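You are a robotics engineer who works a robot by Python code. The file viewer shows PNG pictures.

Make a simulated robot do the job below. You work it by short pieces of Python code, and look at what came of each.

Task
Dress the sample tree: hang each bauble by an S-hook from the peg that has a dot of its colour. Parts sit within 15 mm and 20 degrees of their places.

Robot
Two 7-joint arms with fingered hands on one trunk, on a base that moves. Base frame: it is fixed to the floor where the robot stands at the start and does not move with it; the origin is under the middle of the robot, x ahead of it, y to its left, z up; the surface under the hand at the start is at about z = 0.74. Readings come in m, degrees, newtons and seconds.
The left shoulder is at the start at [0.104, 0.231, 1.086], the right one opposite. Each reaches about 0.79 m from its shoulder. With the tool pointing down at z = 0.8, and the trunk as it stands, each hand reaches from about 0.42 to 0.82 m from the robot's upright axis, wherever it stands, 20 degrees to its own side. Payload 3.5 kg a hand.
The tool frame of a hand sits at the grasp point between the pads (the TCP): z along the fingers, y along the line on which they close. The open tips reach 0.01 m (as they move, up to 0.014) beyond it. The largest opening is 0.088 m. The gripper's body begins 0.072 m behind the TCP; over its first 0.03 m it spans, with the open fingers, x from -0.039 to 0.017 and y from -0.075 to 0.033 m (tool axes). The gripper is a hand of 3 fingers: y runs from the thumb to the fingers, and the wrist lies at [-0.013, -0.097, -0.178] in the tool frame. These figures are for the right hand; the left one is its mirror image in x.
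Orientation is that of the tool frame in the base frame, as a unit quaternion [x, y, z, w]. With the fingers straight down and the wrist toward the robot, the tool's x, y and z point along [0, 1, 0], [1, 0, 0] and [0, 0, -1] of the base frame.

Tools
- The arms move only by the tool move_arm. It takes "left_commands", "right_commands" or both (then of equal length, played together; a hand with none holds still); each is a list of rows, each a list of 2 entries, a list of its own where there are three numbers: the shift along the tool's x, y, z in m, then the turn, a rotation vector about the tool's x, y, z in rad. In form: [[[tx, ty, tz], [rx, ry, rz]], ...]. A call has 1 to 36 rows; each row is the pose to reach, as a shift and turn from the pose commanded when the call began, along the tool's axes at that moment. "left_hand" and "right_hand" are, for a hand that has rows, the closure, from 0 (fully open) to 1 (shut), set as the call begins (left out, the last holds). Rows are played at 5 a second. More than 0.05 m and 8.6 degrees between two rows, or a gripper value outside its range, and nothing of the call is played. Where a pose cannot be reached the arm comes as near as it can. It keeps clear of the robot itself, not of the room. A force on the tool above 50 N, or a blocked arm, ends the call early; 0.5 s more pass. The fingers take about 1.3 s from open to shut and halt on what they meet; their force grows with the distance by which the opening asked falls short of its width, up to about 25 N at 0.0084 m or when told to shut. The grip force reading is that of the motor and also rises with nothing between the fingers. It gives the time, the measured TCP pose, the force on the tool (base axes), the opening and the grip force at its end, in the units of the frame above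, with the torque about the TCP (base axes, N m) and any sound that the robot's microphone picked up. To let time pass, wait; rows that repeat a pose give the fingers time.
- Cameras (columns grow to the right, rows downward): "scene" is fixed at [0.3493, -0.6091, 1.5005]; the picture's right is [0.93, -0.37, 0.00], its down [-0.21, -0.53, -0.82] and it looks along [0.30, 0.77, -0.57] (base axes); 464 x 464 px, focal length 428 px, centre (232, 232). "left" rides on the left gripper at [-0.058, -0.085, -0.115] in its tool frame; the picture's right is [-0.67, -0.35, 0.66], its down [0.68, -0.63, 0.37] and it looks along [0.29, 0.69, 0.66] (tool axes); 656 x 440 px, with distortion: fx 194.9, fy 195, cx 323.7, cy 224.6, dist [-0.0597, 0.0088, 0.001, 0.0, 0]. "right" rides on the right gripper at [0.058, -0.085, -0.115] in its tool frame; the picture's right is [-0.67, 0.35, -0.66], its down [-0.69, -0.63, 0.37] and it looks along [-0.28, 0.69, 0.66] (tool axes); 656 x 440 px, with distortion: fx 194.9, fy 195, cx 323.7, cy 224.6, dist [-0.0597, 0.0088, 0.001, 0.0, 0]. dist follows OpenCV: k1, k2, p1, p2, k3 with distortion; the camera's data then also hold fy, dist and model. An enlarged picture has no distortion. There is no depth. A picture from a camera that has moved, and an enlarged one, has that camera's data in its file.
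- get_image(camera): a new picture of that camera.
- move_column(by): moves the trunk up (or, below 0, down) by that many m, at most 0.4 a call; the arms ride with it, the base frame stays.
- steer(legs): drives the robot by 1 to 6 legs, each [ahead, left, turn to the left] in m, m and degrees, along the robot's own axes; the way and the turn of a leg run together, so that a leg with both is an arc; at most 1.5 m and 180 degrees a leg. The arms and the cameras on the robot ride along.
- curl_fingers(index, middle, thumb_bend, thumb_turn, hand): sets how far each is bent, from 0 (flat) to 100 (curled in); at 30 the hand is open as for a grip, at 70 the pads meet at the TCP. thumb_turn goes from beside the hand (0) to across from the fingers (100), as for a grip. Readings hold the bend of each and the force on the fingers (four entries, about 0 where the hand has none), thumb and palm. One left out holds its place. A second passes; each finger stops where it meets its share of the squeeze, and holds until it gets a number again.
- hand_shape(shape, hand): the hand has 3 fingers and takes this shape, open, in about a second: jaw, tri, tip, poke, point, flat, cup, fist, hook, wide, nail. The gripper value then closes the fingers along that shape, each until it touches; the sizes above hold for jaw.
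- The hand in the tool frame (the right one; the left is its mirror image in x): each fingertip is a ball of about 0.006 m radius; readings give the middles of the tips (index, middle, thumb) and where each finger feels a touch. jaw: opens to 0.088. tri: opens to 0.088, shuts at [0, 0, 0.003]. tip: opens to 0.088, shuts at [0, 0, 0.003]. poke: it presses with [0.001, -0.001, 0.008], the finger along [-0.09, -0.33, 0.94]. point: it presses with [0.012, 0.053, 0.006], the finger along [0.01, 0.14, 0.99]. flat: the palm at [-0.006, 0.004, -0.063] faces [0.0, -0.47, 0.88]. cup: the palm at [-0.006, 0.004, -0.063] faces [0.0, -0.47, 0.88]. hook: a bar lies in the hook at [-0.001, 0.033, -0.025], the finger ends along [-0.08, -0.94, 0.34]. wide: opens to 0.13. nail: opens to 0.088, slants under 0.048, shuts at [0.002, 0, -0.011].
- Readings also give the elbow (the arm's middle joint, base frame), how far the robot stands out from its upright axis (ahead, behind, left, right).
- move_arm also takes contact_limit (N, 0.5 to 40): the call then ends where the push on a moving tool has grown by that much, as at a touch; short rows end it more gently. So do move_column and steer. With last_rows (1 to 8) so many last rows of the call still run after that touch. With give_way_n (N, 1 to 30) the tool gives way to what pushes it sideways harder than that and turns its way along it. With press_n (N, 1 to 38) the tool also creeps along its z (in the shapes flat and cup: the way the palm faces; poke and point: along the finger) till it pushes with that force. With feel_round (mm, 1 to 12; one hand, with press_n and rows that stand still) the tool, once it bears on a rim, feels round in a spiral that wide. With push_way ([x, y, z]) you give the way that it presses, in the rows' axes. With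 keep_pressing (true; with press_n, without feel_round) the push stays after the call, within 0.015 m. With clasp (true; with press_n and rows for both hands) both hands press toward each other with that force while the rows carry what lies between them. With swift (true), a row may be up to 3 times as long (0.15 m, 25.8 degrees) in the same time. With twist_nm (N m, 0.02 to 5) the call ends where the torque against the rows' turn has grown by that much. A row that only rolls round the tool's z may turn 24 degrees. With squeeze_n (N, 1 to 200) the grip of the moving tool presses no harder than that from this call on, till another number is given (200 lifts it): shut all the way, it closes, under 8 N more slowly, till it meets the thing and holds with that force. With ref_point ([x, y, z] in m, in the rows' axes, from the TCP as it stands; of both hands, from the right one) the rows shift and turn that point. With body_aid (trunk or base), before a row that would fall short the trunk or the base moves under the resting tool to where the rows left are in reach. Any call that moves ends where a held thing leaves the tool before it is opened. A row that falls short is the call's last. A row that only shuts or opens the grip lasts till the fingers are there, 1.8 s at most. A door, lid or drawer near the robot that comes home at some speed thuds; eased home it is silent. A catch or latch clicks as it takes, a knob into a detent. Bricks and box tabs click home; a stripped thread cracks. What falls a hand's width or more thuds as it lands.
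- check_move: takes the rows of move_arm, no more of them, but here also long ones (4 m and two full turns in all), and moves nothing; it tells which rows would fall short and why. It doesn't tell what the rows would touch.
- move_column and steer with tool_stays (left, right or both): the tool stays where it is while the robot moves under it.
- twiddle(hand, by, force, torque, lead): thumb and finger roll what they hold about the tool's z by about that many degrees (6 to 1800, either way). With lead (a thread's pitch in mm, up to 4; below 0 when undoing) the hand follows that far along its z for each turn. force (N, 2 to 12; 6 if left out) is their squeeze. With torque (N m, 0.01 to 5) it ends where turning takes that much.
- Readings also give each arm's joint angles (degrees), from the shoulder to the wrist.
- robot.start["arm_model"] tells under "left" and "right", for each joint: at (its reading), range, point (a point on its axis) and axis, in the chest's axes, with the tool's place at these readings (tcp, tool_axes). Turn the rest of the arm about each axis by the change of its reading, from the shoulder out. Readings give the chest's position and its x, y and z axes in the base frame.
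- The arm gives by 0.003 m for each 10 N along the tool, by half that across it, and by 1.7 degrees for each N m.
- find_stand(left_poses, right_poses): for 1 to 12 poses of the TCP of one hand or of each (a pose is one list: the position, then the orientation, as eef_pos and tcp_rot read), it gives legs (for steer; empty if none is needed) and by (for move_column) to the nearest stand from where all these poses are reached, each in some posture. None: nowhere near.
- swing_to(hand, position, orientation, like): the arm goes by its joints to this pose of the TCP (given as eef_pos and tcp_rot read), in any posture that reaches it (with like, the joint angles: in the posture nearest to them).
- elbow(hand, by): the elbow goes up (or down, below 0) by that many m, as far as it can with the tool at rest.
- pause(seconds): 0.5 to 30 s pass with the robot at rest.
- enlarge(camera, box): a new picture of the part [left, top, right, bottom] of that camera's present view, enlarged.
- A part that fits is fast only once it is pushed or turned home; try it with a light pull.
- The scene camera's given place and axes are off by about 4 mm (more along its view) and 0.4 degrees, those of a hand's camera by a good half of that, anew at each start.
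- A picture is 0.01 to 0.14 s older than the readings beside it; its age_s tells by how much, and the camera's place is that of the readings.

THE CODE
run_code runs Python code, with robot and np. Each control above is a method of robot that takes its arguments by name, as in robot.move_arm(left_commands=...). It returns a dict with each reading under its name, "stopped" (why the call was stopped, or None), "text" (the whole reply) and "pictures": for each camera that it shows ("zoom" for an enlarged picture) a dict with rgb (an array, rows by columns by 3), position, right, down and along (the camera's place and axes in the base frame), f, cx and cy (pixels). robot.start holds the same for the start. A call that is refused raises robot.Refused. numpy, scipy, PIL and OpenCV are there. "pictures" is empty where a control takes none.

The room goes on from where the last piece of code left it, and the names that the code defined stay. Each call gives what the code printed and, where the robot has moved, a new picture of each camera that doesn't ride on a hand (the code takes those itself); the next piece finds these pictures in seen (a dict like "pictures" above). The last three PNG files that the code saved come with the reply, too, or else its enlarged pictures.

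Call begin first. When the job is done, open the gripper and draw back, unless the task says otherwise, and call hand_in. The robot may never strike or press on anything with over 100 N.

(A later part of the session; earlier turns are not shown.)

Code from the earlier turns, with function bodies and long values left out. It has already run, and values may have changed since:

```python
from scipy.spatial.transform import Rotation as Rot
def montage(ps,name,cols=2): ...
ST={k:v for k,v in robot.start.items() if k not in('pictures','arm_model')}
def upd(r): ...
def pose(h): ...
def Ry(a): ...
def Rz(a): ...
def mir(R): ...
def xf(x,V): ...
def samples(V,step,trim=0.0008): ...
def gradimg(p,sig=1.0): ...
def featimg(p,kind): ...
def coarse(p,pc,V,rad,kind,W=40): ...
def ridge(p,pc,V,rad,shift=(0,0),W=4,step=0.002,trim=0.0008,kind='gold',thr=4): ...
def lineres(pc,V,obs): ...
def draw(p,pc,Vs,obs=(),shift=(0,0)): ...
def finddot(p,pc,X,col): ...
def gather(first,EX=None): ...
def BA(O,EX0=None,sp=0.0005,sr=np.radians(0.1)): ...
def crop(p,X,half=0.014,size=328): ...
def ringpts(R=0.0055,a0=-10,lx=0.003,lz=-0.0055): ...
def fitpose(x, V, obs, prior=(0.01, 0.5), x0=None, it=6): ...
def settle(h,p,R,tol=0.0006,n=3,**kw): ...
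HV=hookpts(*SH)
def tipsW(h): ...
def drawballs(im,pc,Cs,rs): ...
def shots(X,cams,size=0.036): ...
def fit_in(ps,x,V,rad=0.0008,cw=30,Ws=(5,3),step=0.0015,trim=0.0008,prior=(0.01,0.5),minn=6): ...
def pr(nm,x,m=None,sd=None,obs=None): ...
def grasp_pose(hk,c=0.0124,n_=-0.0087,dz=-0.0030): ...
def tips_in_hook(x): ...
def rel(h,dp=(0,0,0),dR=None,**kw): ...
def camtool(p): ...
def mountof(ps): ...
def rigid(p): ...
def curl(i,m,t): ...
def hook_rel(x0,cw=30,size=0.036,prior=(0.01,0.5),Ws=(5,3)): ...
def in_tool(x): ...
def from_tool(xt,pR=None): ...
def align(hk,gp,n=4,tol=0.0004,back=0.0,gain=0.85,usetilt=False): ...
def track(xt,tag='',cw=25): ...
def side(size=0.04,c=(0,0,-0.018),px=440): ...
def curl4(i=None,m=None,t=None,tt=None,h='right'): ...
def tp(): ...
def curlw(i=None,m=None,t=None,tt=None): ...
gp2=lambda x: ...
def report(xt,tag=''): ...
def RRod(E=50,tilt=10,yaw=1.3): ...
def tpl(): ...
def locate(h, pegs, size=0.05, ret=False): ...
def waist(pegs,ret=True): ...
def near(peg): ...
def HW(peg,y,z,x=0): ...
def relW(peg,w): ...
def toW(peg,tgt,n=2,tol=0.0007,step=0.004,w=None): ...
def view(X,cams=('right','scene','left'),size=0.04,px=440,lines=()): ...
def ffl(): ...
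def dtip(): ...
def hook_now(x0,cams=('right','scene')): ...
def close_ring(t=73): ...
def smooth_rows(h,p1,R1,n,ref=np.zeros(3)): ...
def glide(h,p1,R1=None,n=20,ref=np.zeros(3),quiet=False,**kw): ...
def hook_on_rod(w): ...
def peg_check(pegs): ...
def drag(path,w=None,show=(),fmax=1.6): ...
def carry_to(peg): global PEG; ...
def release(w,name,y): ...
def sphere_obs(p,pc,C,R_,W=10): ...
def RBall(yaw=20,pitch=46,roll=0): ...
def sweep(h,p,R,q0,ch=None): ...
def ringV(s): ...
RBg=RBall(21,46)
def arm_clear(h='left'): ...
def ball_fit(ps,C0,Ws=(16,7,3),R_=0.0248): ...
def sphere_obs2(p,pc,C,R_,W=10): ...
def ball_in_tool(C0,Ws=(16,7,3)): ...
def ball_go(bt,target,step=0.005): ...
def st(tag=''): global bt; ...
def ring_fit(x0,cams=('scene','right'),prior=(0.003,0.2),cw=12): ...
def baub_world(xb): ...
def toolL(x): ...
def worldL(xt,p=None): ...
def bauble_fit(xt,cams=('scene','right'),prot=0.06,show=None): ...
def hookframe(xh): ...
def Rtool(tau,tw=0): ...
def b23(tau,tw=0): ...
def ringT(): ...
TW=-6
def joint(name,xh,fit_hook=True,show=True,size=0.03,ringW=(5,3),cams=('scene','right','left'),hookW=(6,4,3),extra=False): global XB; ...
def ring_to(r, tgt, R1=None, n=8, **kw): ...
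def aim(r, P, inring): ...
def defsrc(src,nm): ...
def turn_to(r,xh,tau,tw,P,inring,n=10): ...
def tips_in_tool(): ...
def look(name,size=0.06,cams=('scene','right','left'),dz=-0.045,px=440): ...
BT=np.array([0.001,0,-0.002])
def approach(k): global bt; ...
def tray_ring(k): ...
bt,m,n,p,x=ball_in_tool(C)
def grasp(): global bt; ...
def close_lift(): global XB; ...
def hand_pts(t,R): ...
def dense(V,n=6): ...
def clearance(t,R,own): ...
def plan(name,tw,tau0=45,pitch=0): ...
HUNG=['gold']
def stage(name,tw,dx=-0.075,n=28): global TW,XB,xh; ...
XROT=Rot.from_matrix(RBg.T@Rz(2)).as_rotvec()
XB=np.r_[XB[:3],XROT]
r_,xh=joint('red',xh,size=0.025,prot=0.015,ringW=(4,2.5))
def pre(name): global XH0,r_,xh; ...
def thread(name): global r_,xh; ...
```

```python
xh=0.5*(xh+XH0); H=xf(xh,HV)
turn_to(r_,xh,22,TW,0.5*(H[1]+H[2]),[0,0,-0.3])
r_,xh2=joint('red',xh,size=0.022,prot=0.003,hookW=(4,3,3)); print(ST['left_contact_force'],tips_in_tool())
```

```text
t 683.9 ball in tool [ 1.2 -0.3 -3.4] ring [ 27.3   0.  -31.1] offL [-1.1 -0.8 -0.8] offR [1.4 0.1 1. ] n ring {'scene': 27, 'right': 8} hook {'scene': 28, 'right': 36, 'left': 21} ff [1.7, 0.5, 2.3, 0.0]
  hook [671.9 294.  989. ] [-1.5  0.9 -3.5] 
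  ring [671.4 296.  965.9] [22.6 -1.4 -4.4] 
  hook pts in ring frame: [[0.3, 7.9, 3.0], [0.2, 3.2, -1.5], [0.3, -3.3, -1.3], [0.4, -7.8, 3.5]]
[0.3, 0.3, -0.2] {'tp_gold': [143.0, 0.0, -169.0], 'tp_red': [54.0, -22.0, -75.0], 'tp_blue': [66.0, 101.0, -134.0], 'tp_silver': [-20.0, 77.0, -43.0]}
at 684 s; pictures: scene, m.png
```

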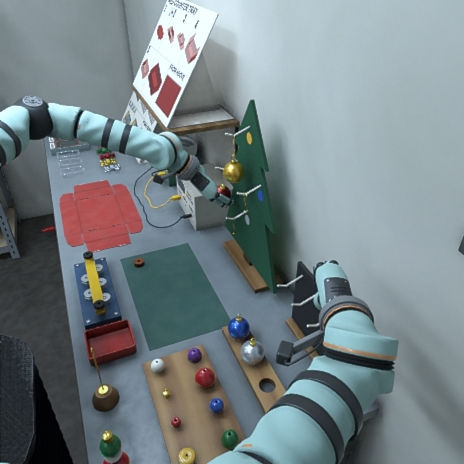

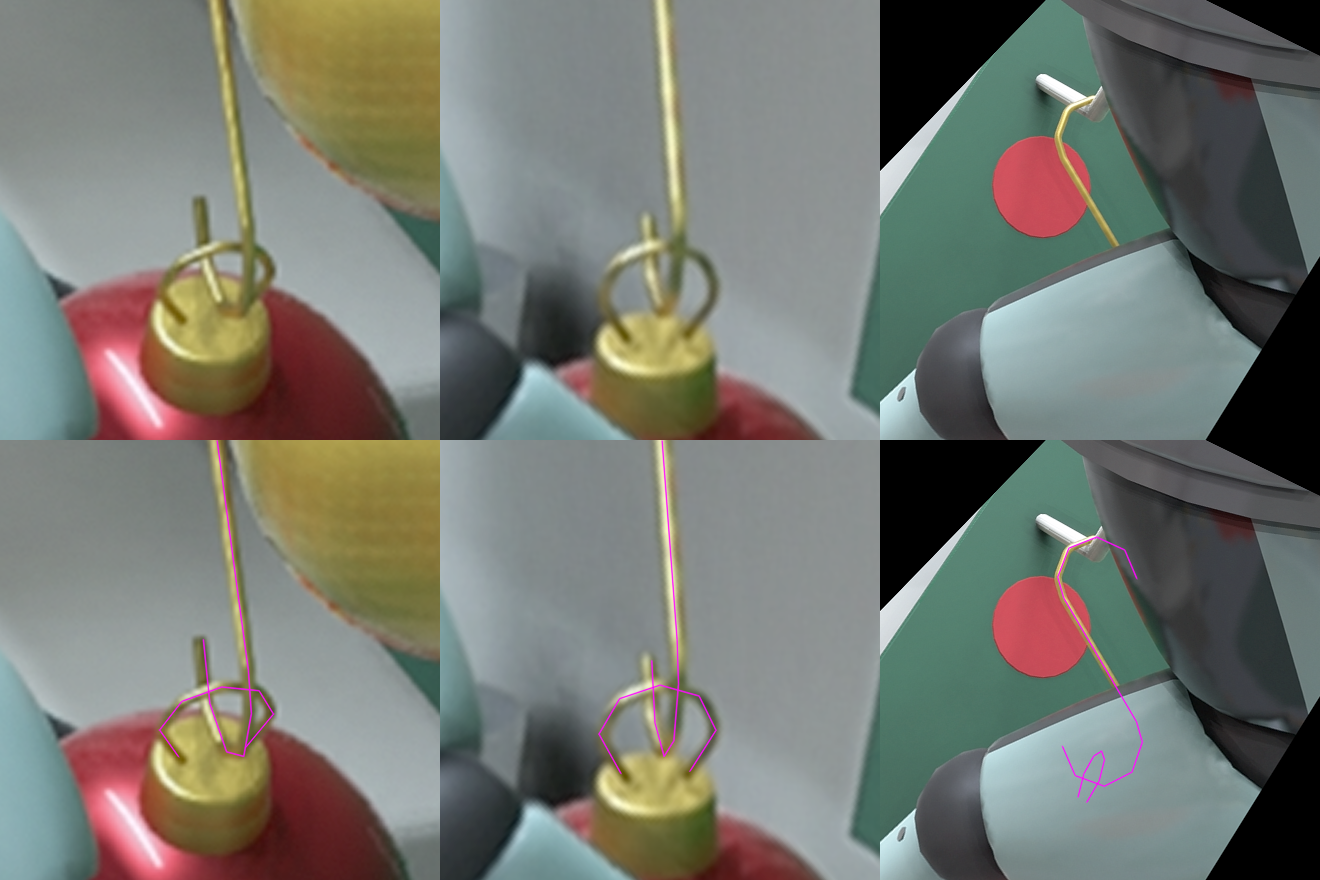

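```python
turn_to(r_,xh,0,TW,H[2],[0,0,1.2])
r_,xh2=joint('red',xh,size=0.022,prot=0.003,hookW=(3,3,3)); print(ST['left_contact_force'],tips_in_tool(),clearance(*pose('left'),'red'))
```

```text
t 686.5 ball in tool [ 1.1 -0.4 -3.5] ring [ 26.7   0.6 -31.5] offL [-0.4  0.4 -1.5] offR [ 2.6  4.3 -0.2] n ring {'scene': 28} hook {'scene': 31, 'right': 36, 'left': 13} ff [1.7, 0.8, 2.4, 0.0]
  hook [672.1 294.6 988.7] [-1.5  1.2 -3.2] 
  ring [671.3 293.3 962.5] [ 2.1 -0.8 -4.1] 
  hook pts in ring frame: [[0.3, 9.7, 8.5], [0.2, 6.8, 2.7], [0.2, 0.6, 0.6], [0.4, -5.2, 3.5]]
[0.5, -0.2, -0.6] {'tp_gold': [118.0, 59.0, -177.0], 'tp_red': [53.0, -6.0, -82.0], 'tp_blue': [27.0, 125.0, -109.0], 'tp_silver': [-34.0, 60.0, -19.0]} {'silver_peg': (12, 2), 'silver_hook': (13, 2), 'red_peg': (4, 1), 'face': 9, 'ymax': np.float64(0.391), 'zmin': np.float64(0.901)}
at 687 s; pictures: scene, m.png
```

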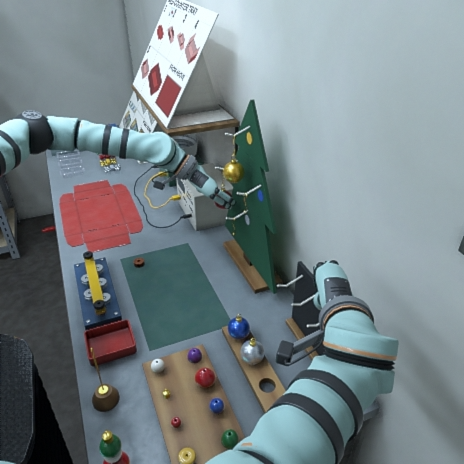

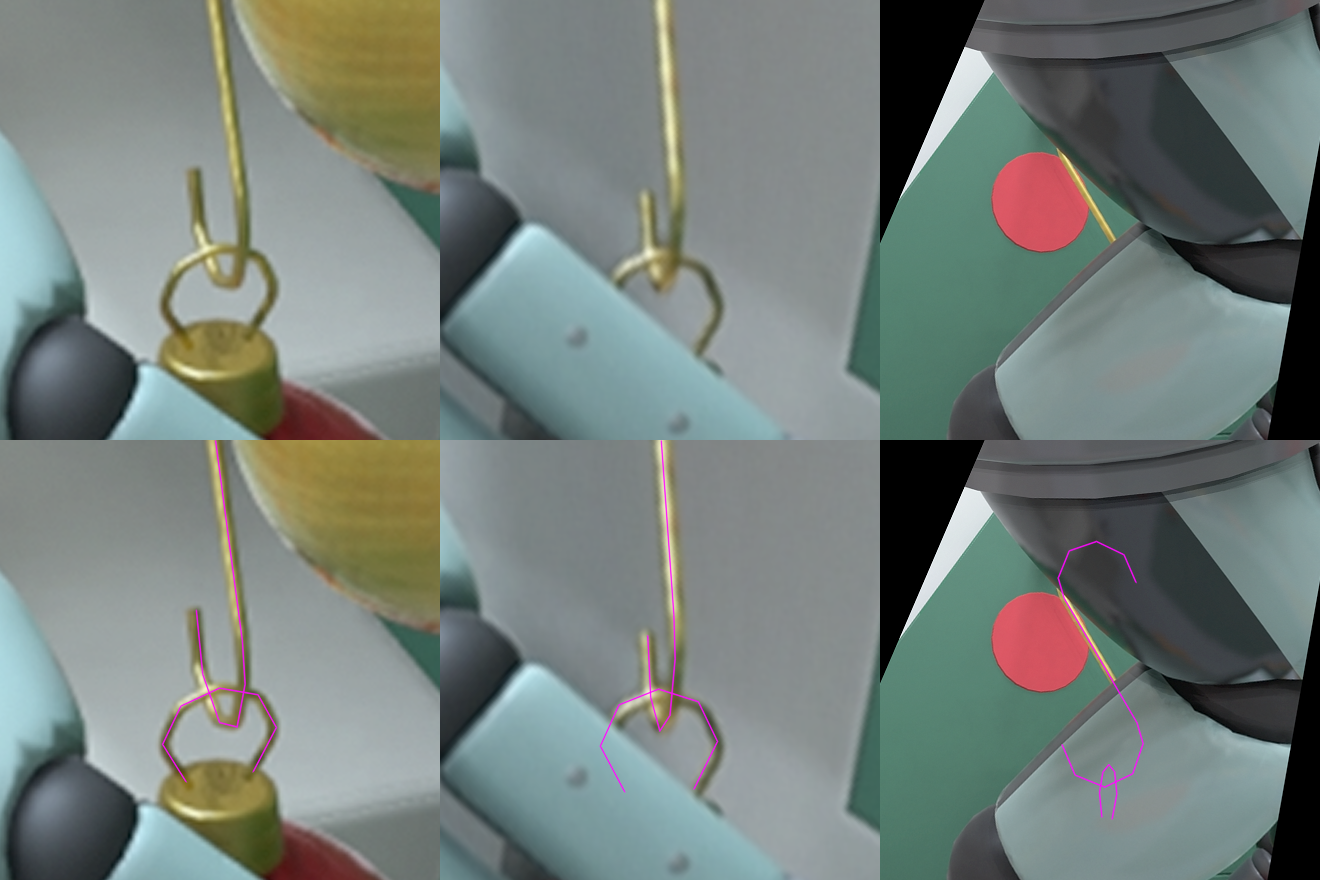

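```python
def let_go(name,d):
    rel('left',d,step=0.001,hold=2,quiet=True)
    print(ffl(),ST['left_contact_force'])
    ims=look(name,0.04,('scene',),-0.035)
    for g in (0.47,0.42):
        upd(robot.move_arm(left_commands=[[[0,0,0],[0,0,0]]]*5,left_hand=g)); print(g,ST['left_opening'],ffl(),ST['left_contact_force'],ST['clock'])
        ims+=look(name,0.04,('scene',),-0.035)
    ims+=look(name,0.07)
    montage(ims,'m.png',3)
let_go('red',[0.0007,0.001,-0.002])
```

```text
[1.7, 0.8, 2.4, 0.0] [-0.3, -0.1, -0.2]
0.47 0.0471 [0.2, 0.0, 0.1, 0.0] [-0.4, -0.2, 0.5] 688.8
0.42 0.0514 [0.0, 0.0, 0.0, 0.1] [-0.6, 0.2, 0.6] 690.2
at 690 s; pictures: scene, m.png
```

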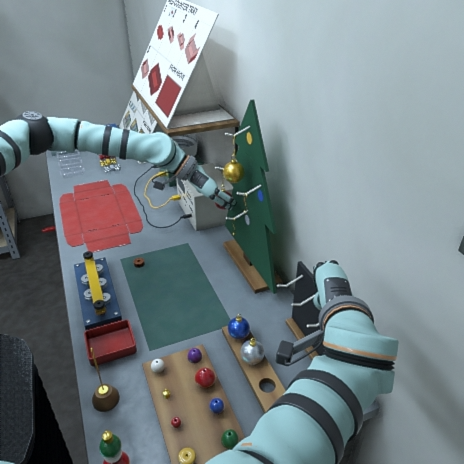

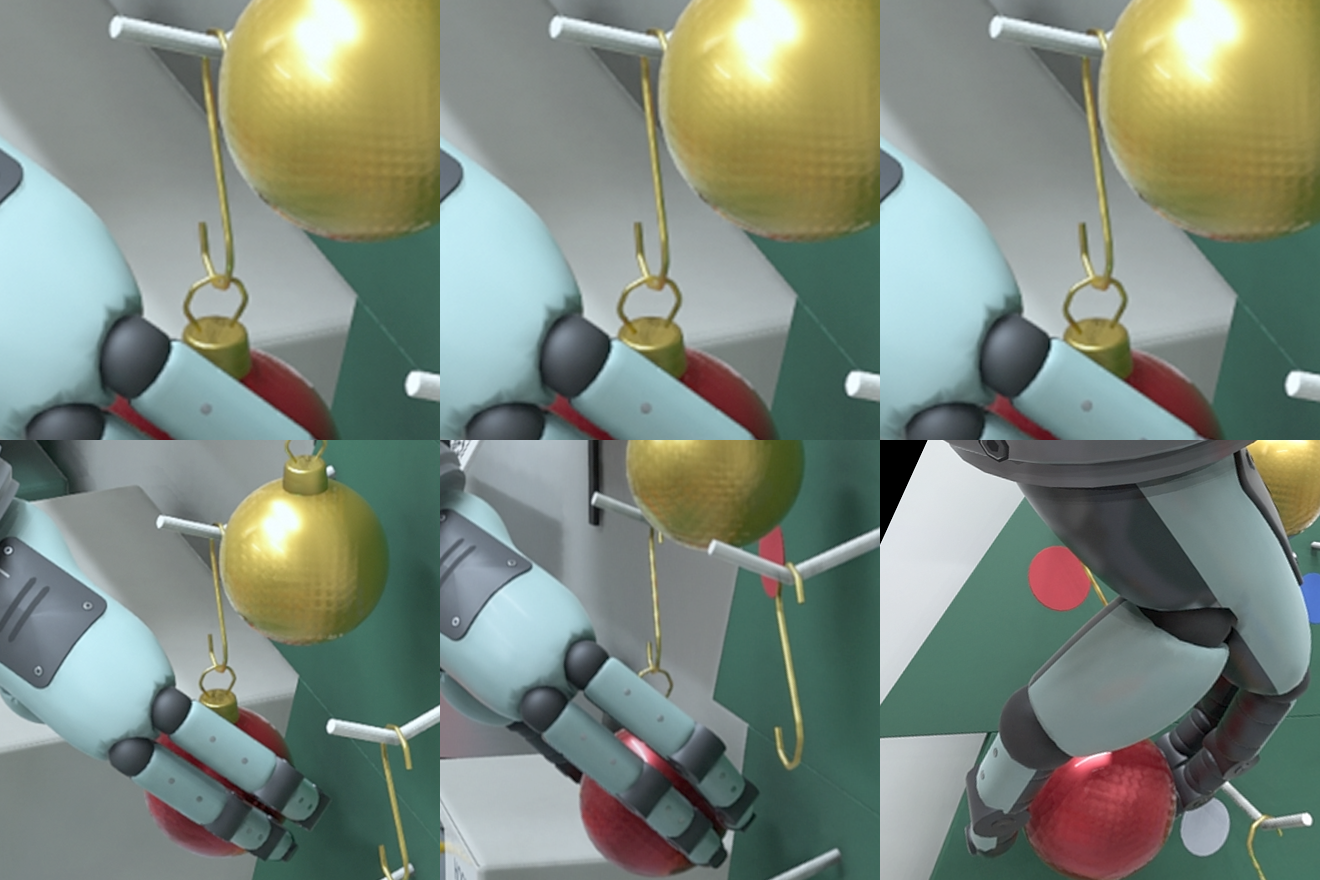

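```python
def withdraw(name,last=(-0.025,0,-0.01)):
    global bt
    upd(robot.move_arm(left_commands=[[[0,0,0],[0,0,0]]]*6,left_hand=0.33))
    bt=XB[:3].copy(); st('open')
    t,R=pose('left'); dy=np.clip(bt[1],-0.002,0.002)
    p1=t-0.03*R[:,2]+R[:,1]*dy; p2=p1-0.035*R[:,2]+np.array(last); print(clearance(p1,R,name),clearance(p2,R,name))
    glide('left',p1,R,n=12,quiet=True); print(ffl(),ST['left_contact_force'])
    glide('left',p2,R,n=10,quiet=True); print(ffl(),ST['left_contact_force'])
    ims=look(name,0.075,dz=-0.05)
    upd(robot.pause(seconds=0.5))
    ims+=look(name,0.075,dz=-0.05)
    montage(ims,'m.png',3); HUNG.append(name)
withdraw('red')
```

```text
open t 691.8 ball [ 1.2  0.7 -3.2] 0.15 37 ff [0.0, 0.0, 0.0, 0.0] op 0.0589 grip 0.1 bend [43.0, 43.0, 44.0] F [-0.1, -0.2, -0.7]
{'silver_peg': (23, 4), 'red_peg': (16, 1), 'gold_ball': (21, 0), 'face': 27, 'ymax': np.float64(0.387), 'zmin': np.float64(0.92)} {'face': 76, 'ymax': np.float64(0.38), 'zmin': np.float64(0.935)}
[0.0, 0.0, 0.1, 0.0] [0.2, 0.3, 0.3]
[0.1, 0.0, 0.0, 0.0] [0.3, -1.1, 0.1]
at 697 s; pictures: scene, m.png
```

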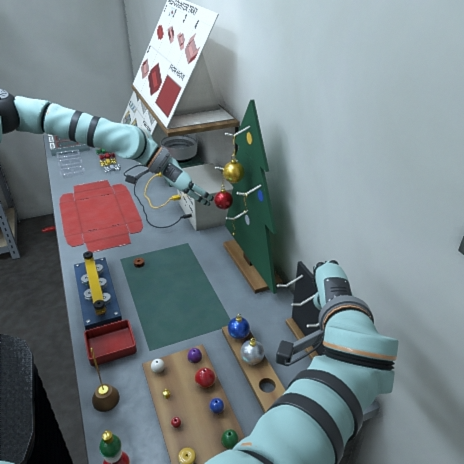

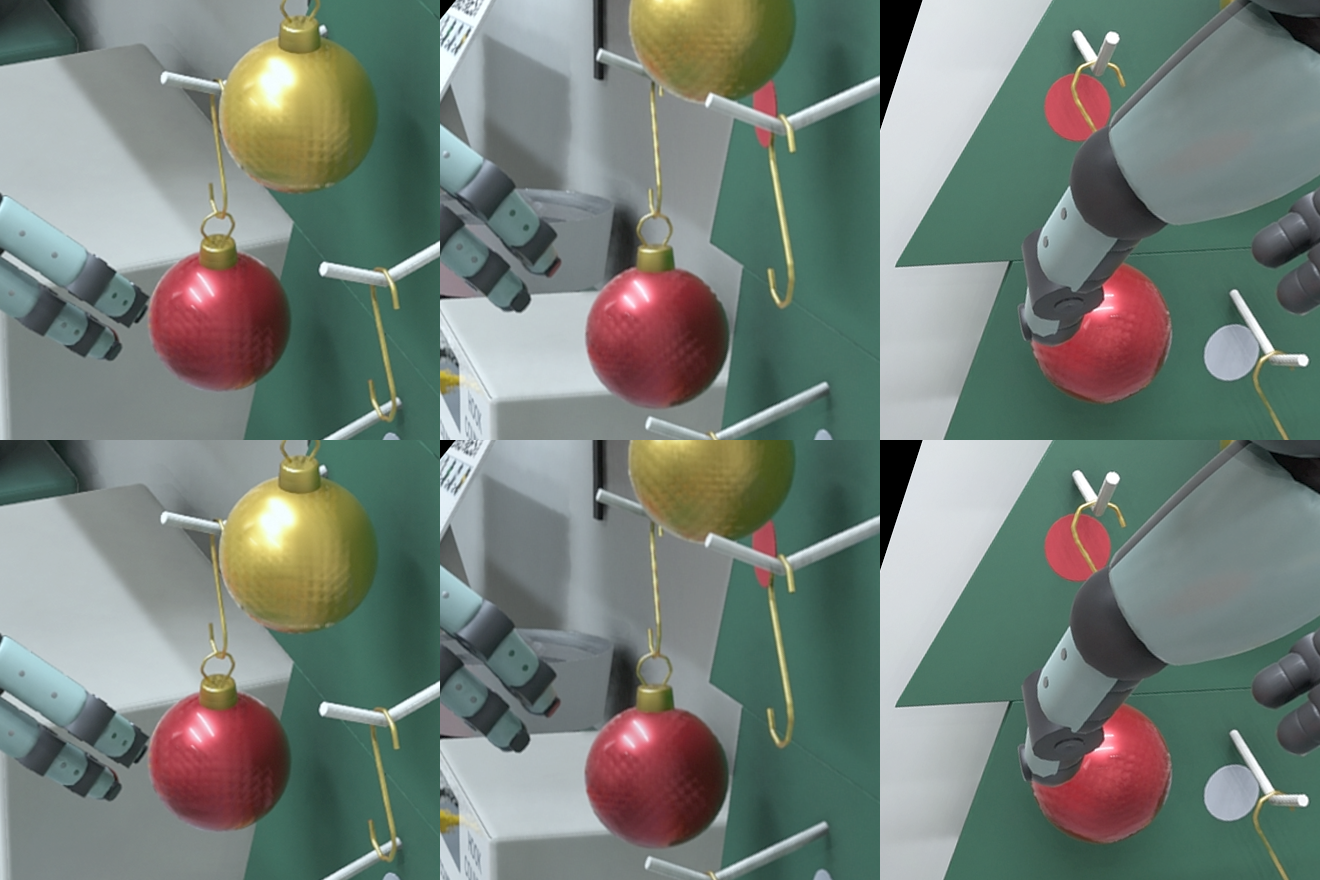

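```python
t,R=pose('left')
glide('left',t+[-0.04,-0.03,0.0],R,n=7,quiet=True)
upd(robot.move_arm(left_commands=[[[0,0,0],[0,0,0]]]*2,left_hand=0.34))
C=approach('b_silver')
if ST['left_elbow'][2]<1.04: upd(robot.elbow(hand='left',by=0.04))
glide('left',C-0.05*RBg[:,2],RBg,n=12,ref=BT); print(arm_clear())
bt,m,n,p,x=ball_in_tool(C); print(bt*1e3,m,n)
ims,S=view(C,size=0.06,cams=('scene','left')); q=crop(p,x,0.045,440); 
th=np.linspace(0,2*np.pi,60); d=x-q['position']; d/=np.linalg.norm(d)
montage(ims+[draw(q,q,[x+0.0248*(np.cos(th)[:,None]*q['right']+np.sin(th)[:,None]*q['down'])])],'m.png',3)
```

```text
left pos [ 0.5589 -0.0495  0.8938] z [ 0.648  0.255 -0.717] y [ 0.359 -0.933 -0.007] F [0.0, -0.1, 0.3] open 0.0592 grip 0.0 q [77.6, 44.8, -74.7, 111.4, 43.0, -70.0, 34.8] stopped None t 705.7
   elbow [0.3515, 0.2771, 1.0682]
{'stick': np.float64(0.185), 'toy': np.float64(0.275)}
left pos [ 0.5678 -0.0866  0.8089] z [ 0.651  0.249 -0.717] y [ 0.358 -0.934  0.001] F [0.4, -0.2, -0.6] open 0.0592 grip 0.0 q [70.9, 33.4, -78.5, 97.7, 28.9, -63.6, 36.3] stopped None t 708.4
   elbow [0.3476, 0.2324, 1.0099]
{'stick': np.float64(0.135), 'toy': np.float64(0.23)}
[-0.2498 -0.9911 46.6868] 0.07594763013188573 52
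at 708 s; pictures: scene, m.png
```

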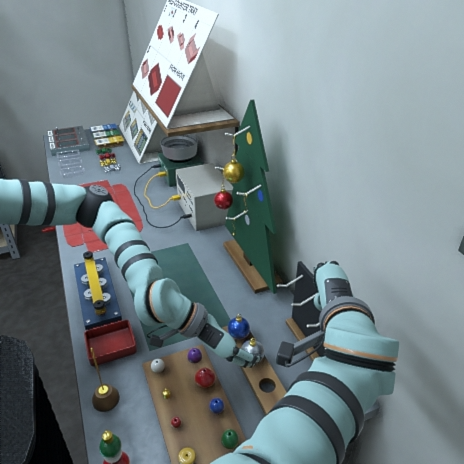

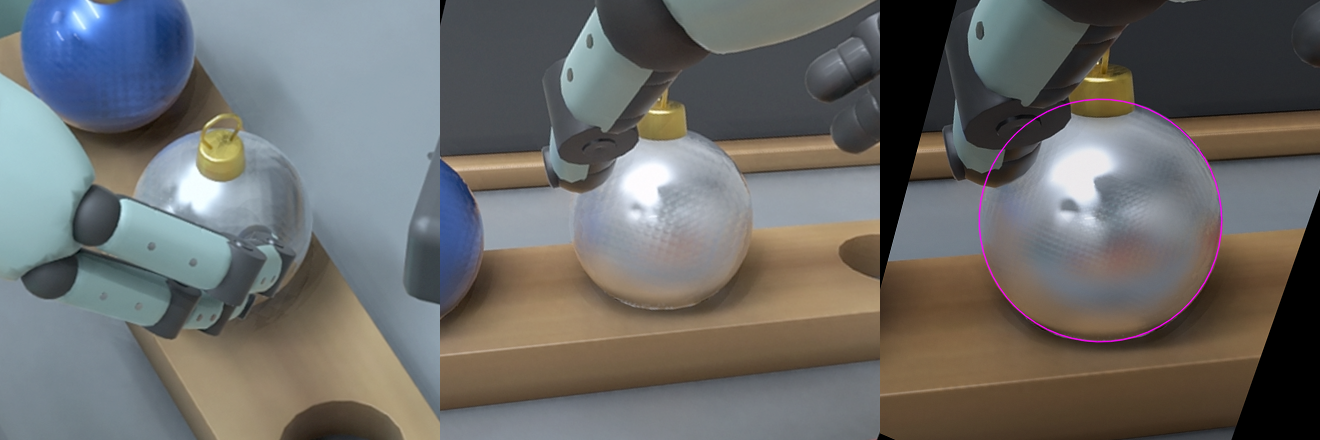

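```python
grasp()
t,R=pose('left'); print('by map',(R.T@(C-t)*1e3).round(1))
ims,S=view(C,size=0.06,cams=('scene','left')); montage(ims,'m.png',2)
```

```text
ball in tool [ 1.5 -0.  23.7] 0.11 52 ff [0.0, 0.1, 0.0, 0.0] F [0.2, -0.6, -0.1]
ball in tool [ 0.4 -0.5  4. ] 0.07 36 ff [0.1, 0.1, 0.0, 0.1] F [-1.1, -1.6, 0.0]
ball in tool [ 1.1 -0.  -1.3] 0.07 37 ff [0.0, 0.0, 0.0, 0.0] F [-0.4, 0.2, 0.7]
{'stick': np.float64(0.158), 'toy': np.float64(0.253)}
by map [ 0.6 -0.  -1.1]
at 712 s; pictures: scene, m.png
```

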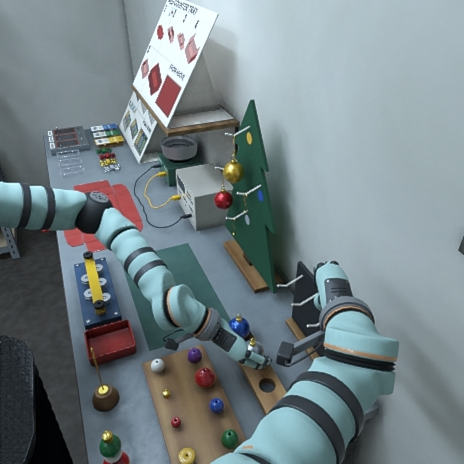

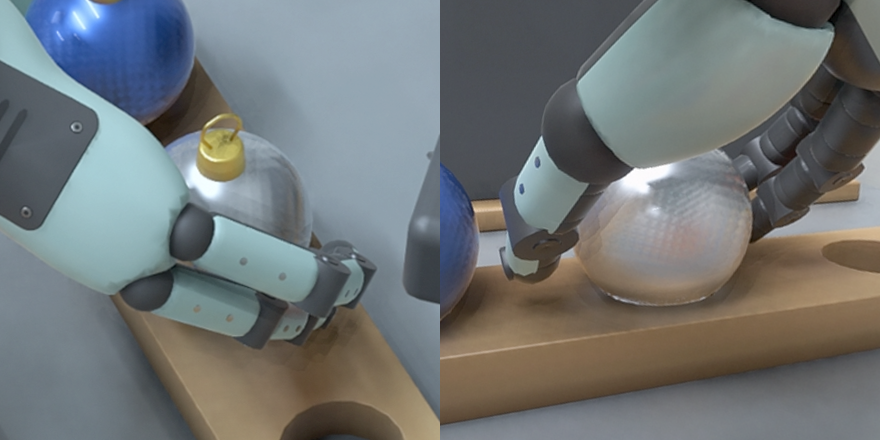

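```python
bt=ball_go(bt,np.array([0.001,0,-0.0025]),step=0.002)
sh=close_lift()
ims,S=view(worldL(XB)[:3],cams=('scene','left'),size=0.06); montage(ims+sh,'m.png',3)
```

```text
ball in tool [ 2.4  3.3 -0. ] 0.12 33 ff [0.0, 0.0, 0.0, 0.0] F [-0.9, -0.5, -0.1]
0.43 t 713.6 ball [ 1.2  0.3 -2.5] 0.07 33 ff [0.1, 0.0, 0.0, 0.0] op 0.0513 grip 0.0 bend [47.0, 47.0, 47.0] F [-0.4, 0.0, -0.2]
0.52 t 715.4 ball [ 1.2 -0.7 -3.6] 0.06 33 ff [1.5, 0.8, 2.3, 0.0] op 0.0449 grip 3.2 bend [49.0, 49.0, 52.0] F [0.4, -0.1, -0.6]
lift t 716.3 ball [ 1.3 -0.6 -3.6] 0.04 44 ff [1.5, 0.8, 2.4, 0.0] op 0.0449 grip 3.0 bend [49.0, 49.0, 52.0] F [-1.3, 0.5, 0.1]
ball in tool [ 1.3 -0.7 -3.6] ring in tool [ 28.   -0.2 -30.6] turn [ 0.2  0.8 -2.6] off [ 0.8  1.2 -1.7] {'scene': 27} ff [1.5, 0.8, 2.4, 0.0]
at 716 s; pictures: scene, m.png
```

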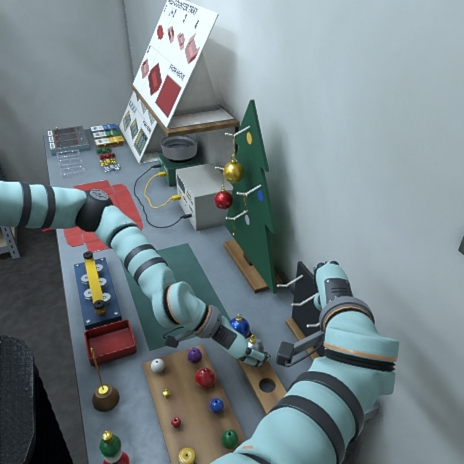

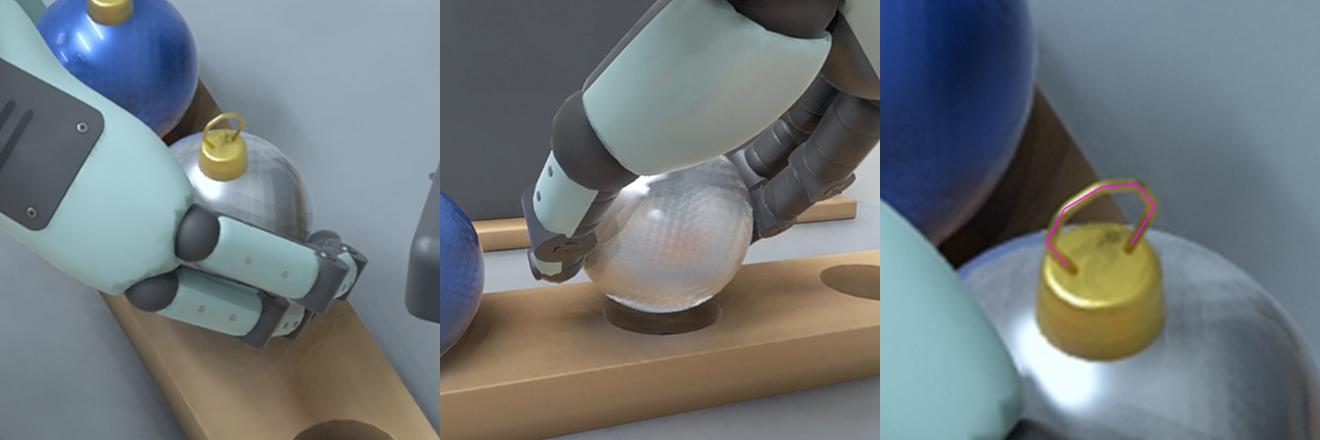

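```python
rel('left',[-0.005,0,0.125],step=0.015,hold=0,quiet=True); st('up')
plan('silver',-1)
XB1=XB.copy()
stage('silver',-1,dx=-0.085)
XB=XB1.copy()
rel('left',[0.05,0,0],step=0.012,hold=1,quiet=True)
r_,xh=joint('silver',xh,size=0.035,prot=0.015); print(tips_in_tool(),clearance(*pose('left'),'silver'))
```

```text
up t 718.6 ball [ 1.6  0.2 -3.1] 0.05 46 ff [1.5, 0.8, 2.3, 0.0] op 0.0449 grip 3.2 bend [49.0, 49.0, 52.0] F [-0.2, 0.4, 0.0]
silver stage [0.635 0.268 0.838] {'face': 46, 'ymax': np.float64(0.303), 'zmin': np.float64(0.793)}
silver pre [0.675 0.268 0.838] {'silver_peg': (6, 1), 'red_ball': (18, 7), 'face': 6, 'ymax': np.float64(0.303), 'zmin': np.float64(0.793)}
silver in [0.675 0.26  0.83 ] {'silver_peg': (13, 1), 'face': 6, 'ymax': np.float64(0.295), 'zmin': np.float64(0.784)}
silver half [0.675 0.245 0.819] {'silver_peg': (7, 1), 'face': 6, 'ymax': np.float64(0.301), 'zmin': np.float64(0.792)}
silver up [0.676 0.226 0.812] {'silver_peg': (7, 1), 'face': 6, 'ymax': np.float64(0.316), 'zmin': np.float64(0.79)}
silver out 0.03 {'silver_peg': (18, 1), 'face': 25, 'ymax': np.float64(0.309), 'zmin': np.float64(0.811)}
silver out 0.06 {'face': 45, 'ymax': np.float64(0.302), 'zmin': np.float64(0.833)}
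left pos [0.5915 0.2658 0.8393] z [ 0.661  0.671 -0.336] y [ 0.34  -0.667 -0.663] F [0.3, -0.1, 0.1] open 0.0442 grip 3.1 q [77.5, 72.2, -93.5, 106.3, 38.9, -59.8, -1.0] stopped None t 725.0
   elbow [0.2737, 0.3866, 1.1206]
{'stick': np.float64(0.312), 'toy': np.float64(0.461)}
ball in tool [ 1.4 -0.  -3.5] ring in tool [ 26.7  -0.4 -31.8] turn [-0.3 -5.4  0.7] off [-0.9  0.7 -2.5] {'scene': 9} ff [1.6, 0.8, 2.3, 0.1]
t 726.5 ball in tool [ 1.3 -0.5 -3.9] ring [ 27.5  -1.1 -31.4] offL [-0.2  0.4 -0.3] offR [ 1.1 -0.3 -0.9] n ring {'scene': 16, 'right': 14} hook {'scene': 44, 'right': 40, 'left': 27} ff [1.9, 0.8, 2.4, 0.1]
  hook [674.4 226.4 882.3] [-0.7 -0.4  8.9] 
  ring [638.  235.7 867.1] [44.1 -1.5 -0.3] 
  hook pts in ring frame: [[35.2, -2.2, -1.5], [35.5, -8.2, -4.0], [36.5, -14.2, -1.6], [37.6, -16.7, 4.3]]
{'tp_gold': [220.0, -164.0, -114.0], 'tp_red': [121.0, -135.0, -32.0], 'tp_blue': [167.0, -43.0, -121.0], 'tp_silver': [72.0, -19.0, -41.0]} {'face': 40, 'ymax': np.float64(0.3), 'zmin': np.float64(0.792)}
at 727 s; pictures: scene, m.png
```

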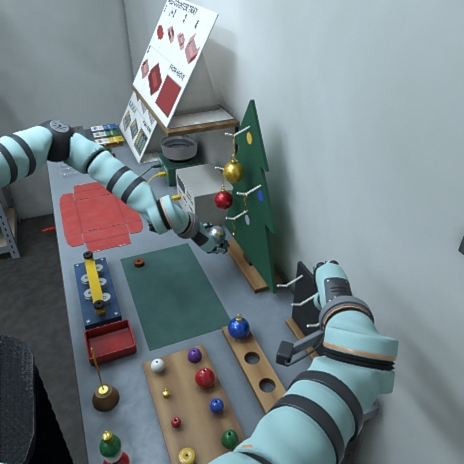

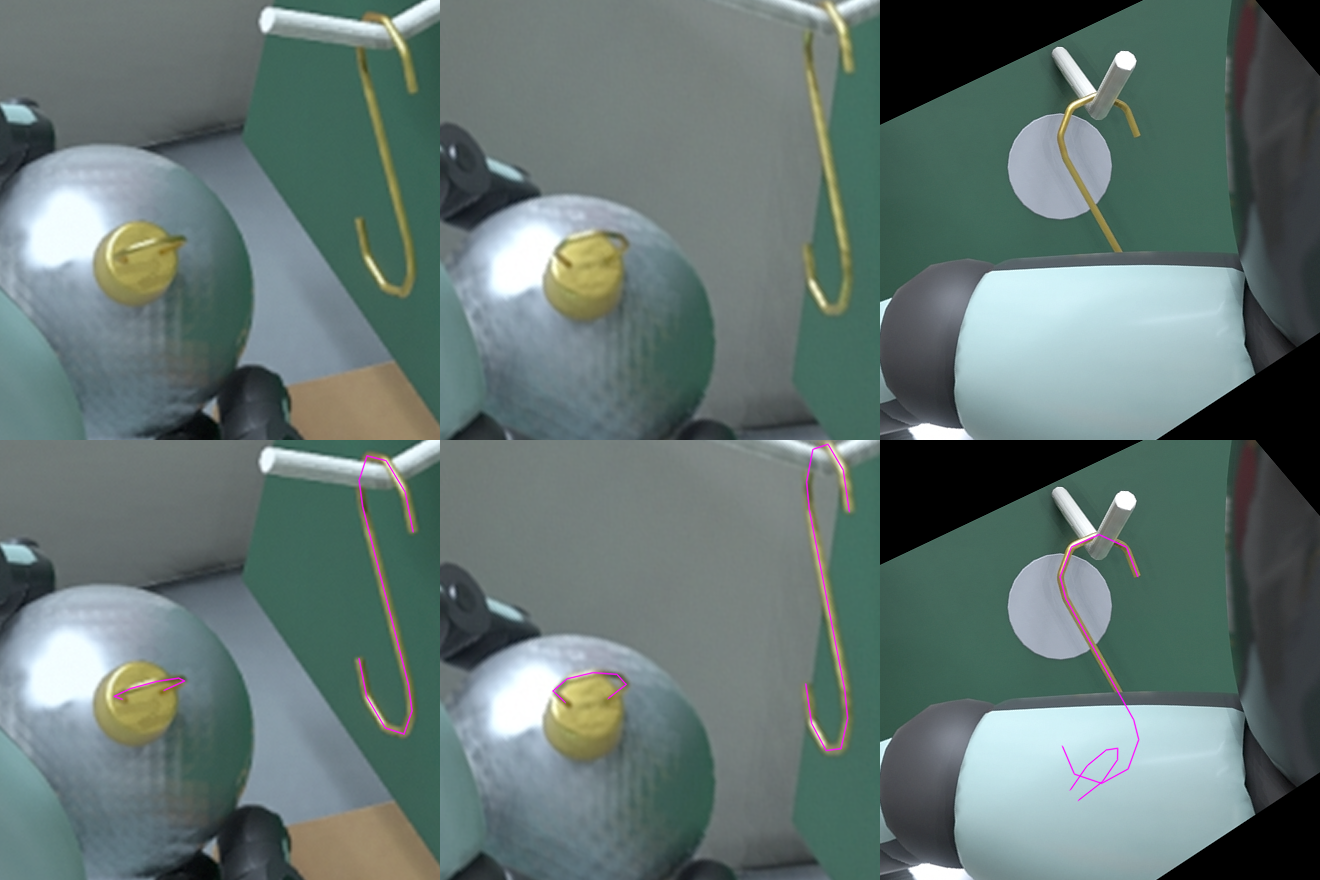

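```python
pre('silver')
```

```text
t 727.8 ball in tool [ 1.7 -0.5 -4.6] ring [ 27.8  -0.3 -32.2] offL [-0.9 -0.6 -0.9] offR [ 0.6 -1.8 -0.3] n ring {'scene': 13, 'right': 16} hook {'scene': 44, 'right': 41, 'left': 23} ff [1.8, 0.8, 2.5, 0.0]
  hook [674.5 226.4 882.3] [-0.6 -0.4  8.9] 
  ring [661.1 238.8 868.5] [45.3 -1.5 -0.2] 
  hook pts in ring frame: [[12.2, -5.3, 0.3], [12.5, -11.4, -2.1], [13.5, -17.3, 0.4], [14.5, -19.6, 6.4]]
t 729.1 ball in tool [ 1.7 -0.4 -4.5] ring [ 27.9  -0.2 -32. ] offL [-0.7 -1.2 -1.4] offR [ 0.9 -0.4 -0.8] n ring {'scene': 16, 'right': 20} hook {'scene': 44, 'right': 40, 'left': 22} ff [1.8, 0.9, 2.4, 0.0]
  hook [674.5 226.5 882.3] [-0.3 -0.4  9. ] 
  ring [674.  238.9 867.8] [45.4 -1.3 -0.2] 
  hook pts in ring frame: [[-0.7, -4.6, 1.1], [-0.4, -10.7, -1.3], [0.6, -16.6, 1.2], [1.6, -19.0, 7.1]]
[-0.3, 0.2, -0.1] {'tp_gold': [197.0, -171.0, -141.0], 'tp_red': [98.0, -143.0, -59.0], 'tp_blue': [144.0, -51.0, -148.0], 'tp_silver': [49.0, -26.0, -68.0]}
at 729 s; pictures: scene, m.png
```

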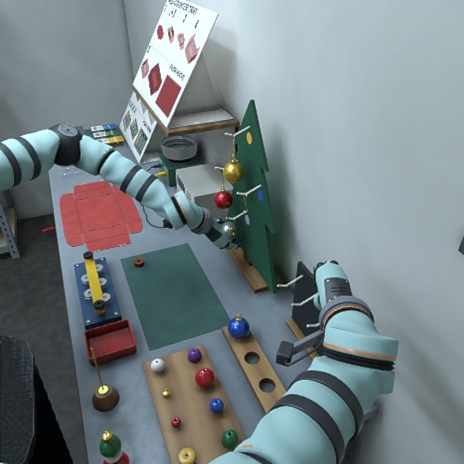

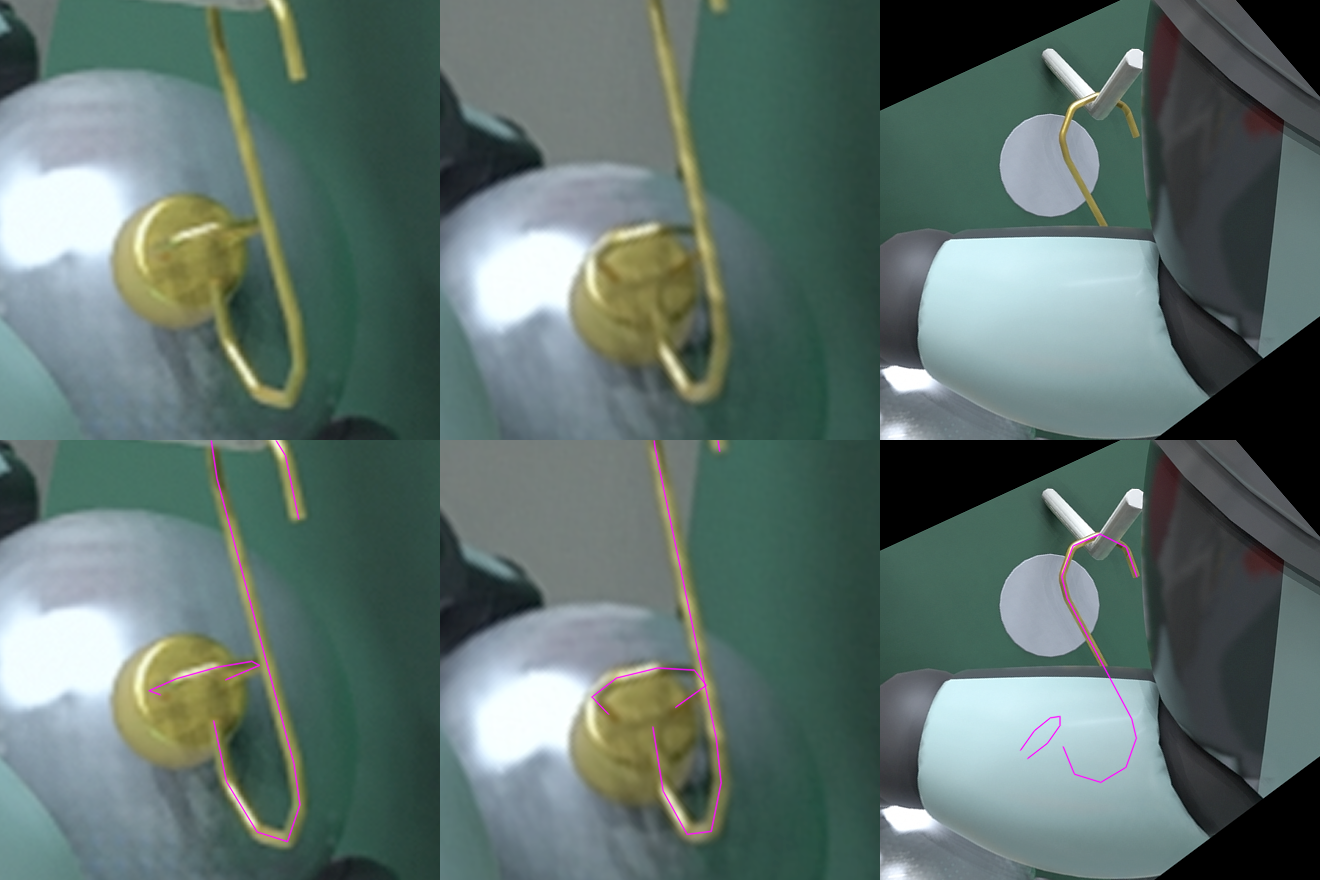

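```python
thread('silver')
```

```text
[-0.3205 -7.2542 -7.8331]
t 731.2 ball in tool [ 1.8 -0.3 -4.4] ring [ 27.9  -0.1 -31.9] offL [-1.3  1.  -2.7] offR [ 1.  -0.2 -0.9] n ring {'scene': 16, 'right': 20} hook {'scene': 42, 'right': 40, 'left': 29} ff [1.8, 0.9, 2.5, 0.0]
  hook [674.6 226.7 882.1] [-0.7 -0.4  8.7] 
  ring [673.9 231.4 859.5] [45.4 -1.3 -0.3] 
  hook pts in ring frame: [[-0.4, 6.4, 1.4], [-0.1, 0.3, -1.0], [0.9, -5.6, 1.5], [1.9, -7.9, 7.5]]
[-0.3, -0.9, -0.3]
 t 731.2 ball [ 1.7 -0.4 -4.5] 0.04 47 ff [1.8, 0.9, 2.5, 0.0] op 0.0443 grip 3.0 bend [49.0, 49.0, 50.0] F [-0.3, -0.9, -0.3]
at 731 s; pictures: scene, m.png
```

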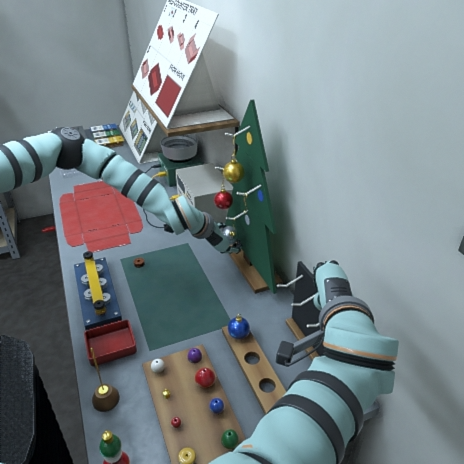

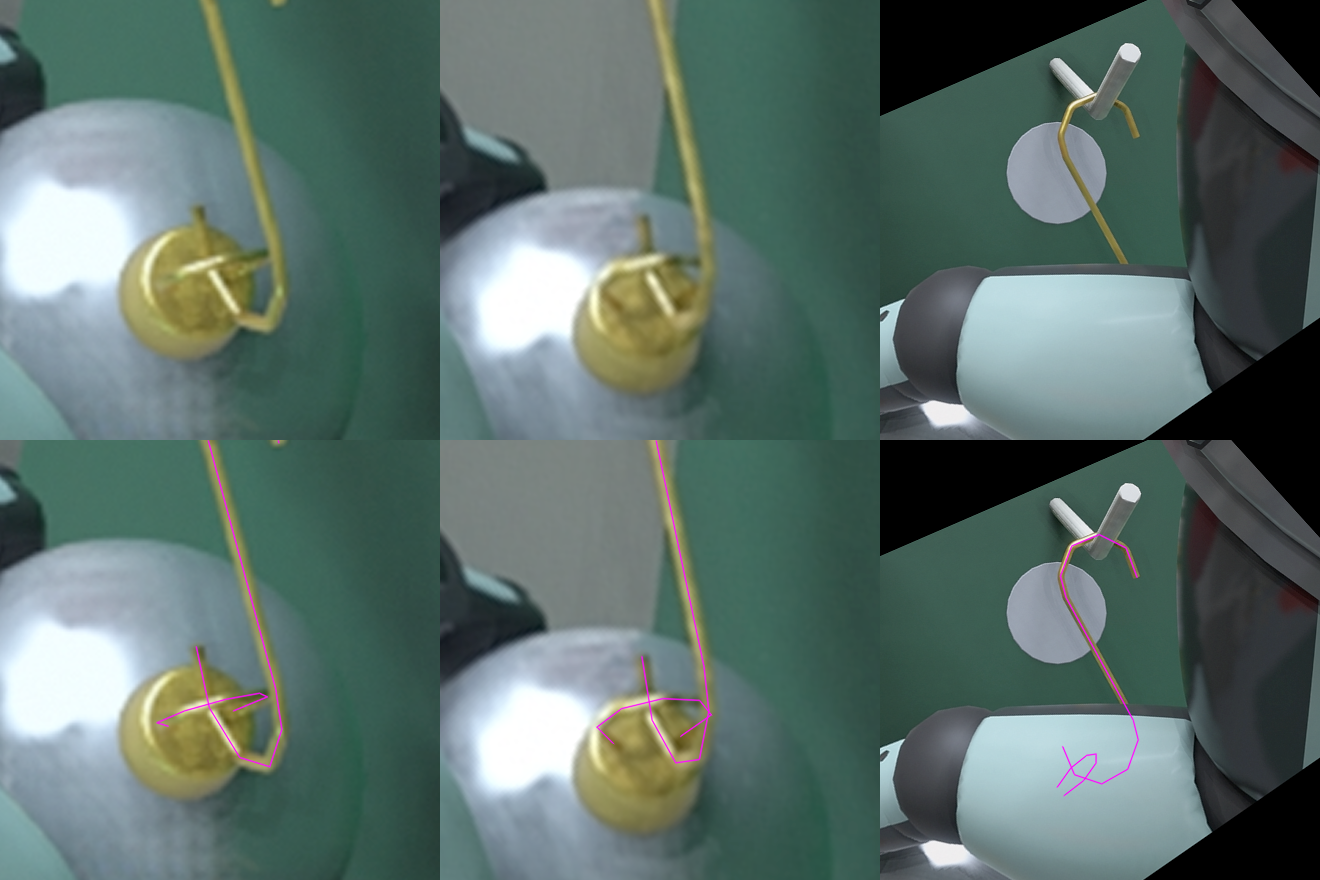

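```python
xh=0.5*(xh+XH0); H=xf(xh,HV)
turn_to(r_,xh,22,TW,0.5*(H[1]+H[2]),[0,0,-0.3])
r_,xh2=joint('silver',xh,size=0.022,prot=0.003,hookW=(4,3,3)); print(ST['left_contact_force'],tips_in_tool(),clearance(*pose('left'),'silver'))
```

```text
t 733.4 ball in tool [ 1.8 -0.1 -4.4] ring [ 28.    0.4 -31.9] offL [-1.1  0.2 -2. ] offR [ 0.2 -3.4  0.1] n ring {'scene': 20, 'right': 14} hook {'scene': 44, 'right': 39, 'left': 23} ff [1.8, 0.7, 2.5, 0.1]
  hook [674.7 226.9 881.9] [-0.7 -0.4  8.6] 
  ring [674.6 228.8 858.3] [22.9 -0.4  0.1] 
  hook pts in ring frame: [[-1.0, 8.3, 3.6], [-0.6, 3.7, -0.9], [0.3, -2.8, -0.8], [1.2, -7.2, 3.8]]
[-0.2, -0.4, 0.3] {'tp_gold': [215.0, -101.0, -202.0], 'tp_red': [129.0, -121.0, -105.0], 'tp_blue': [135.0, -1.0, -170.0], 'tp_silver': [53.0, -23.0, -76.0]} {'silver_peg': (4, 1), 'face': 4, 'ymax': np.float64(0.302), 'zmin': np.float64(0.794)}
at 733 s; pictures: scene, m.png
```

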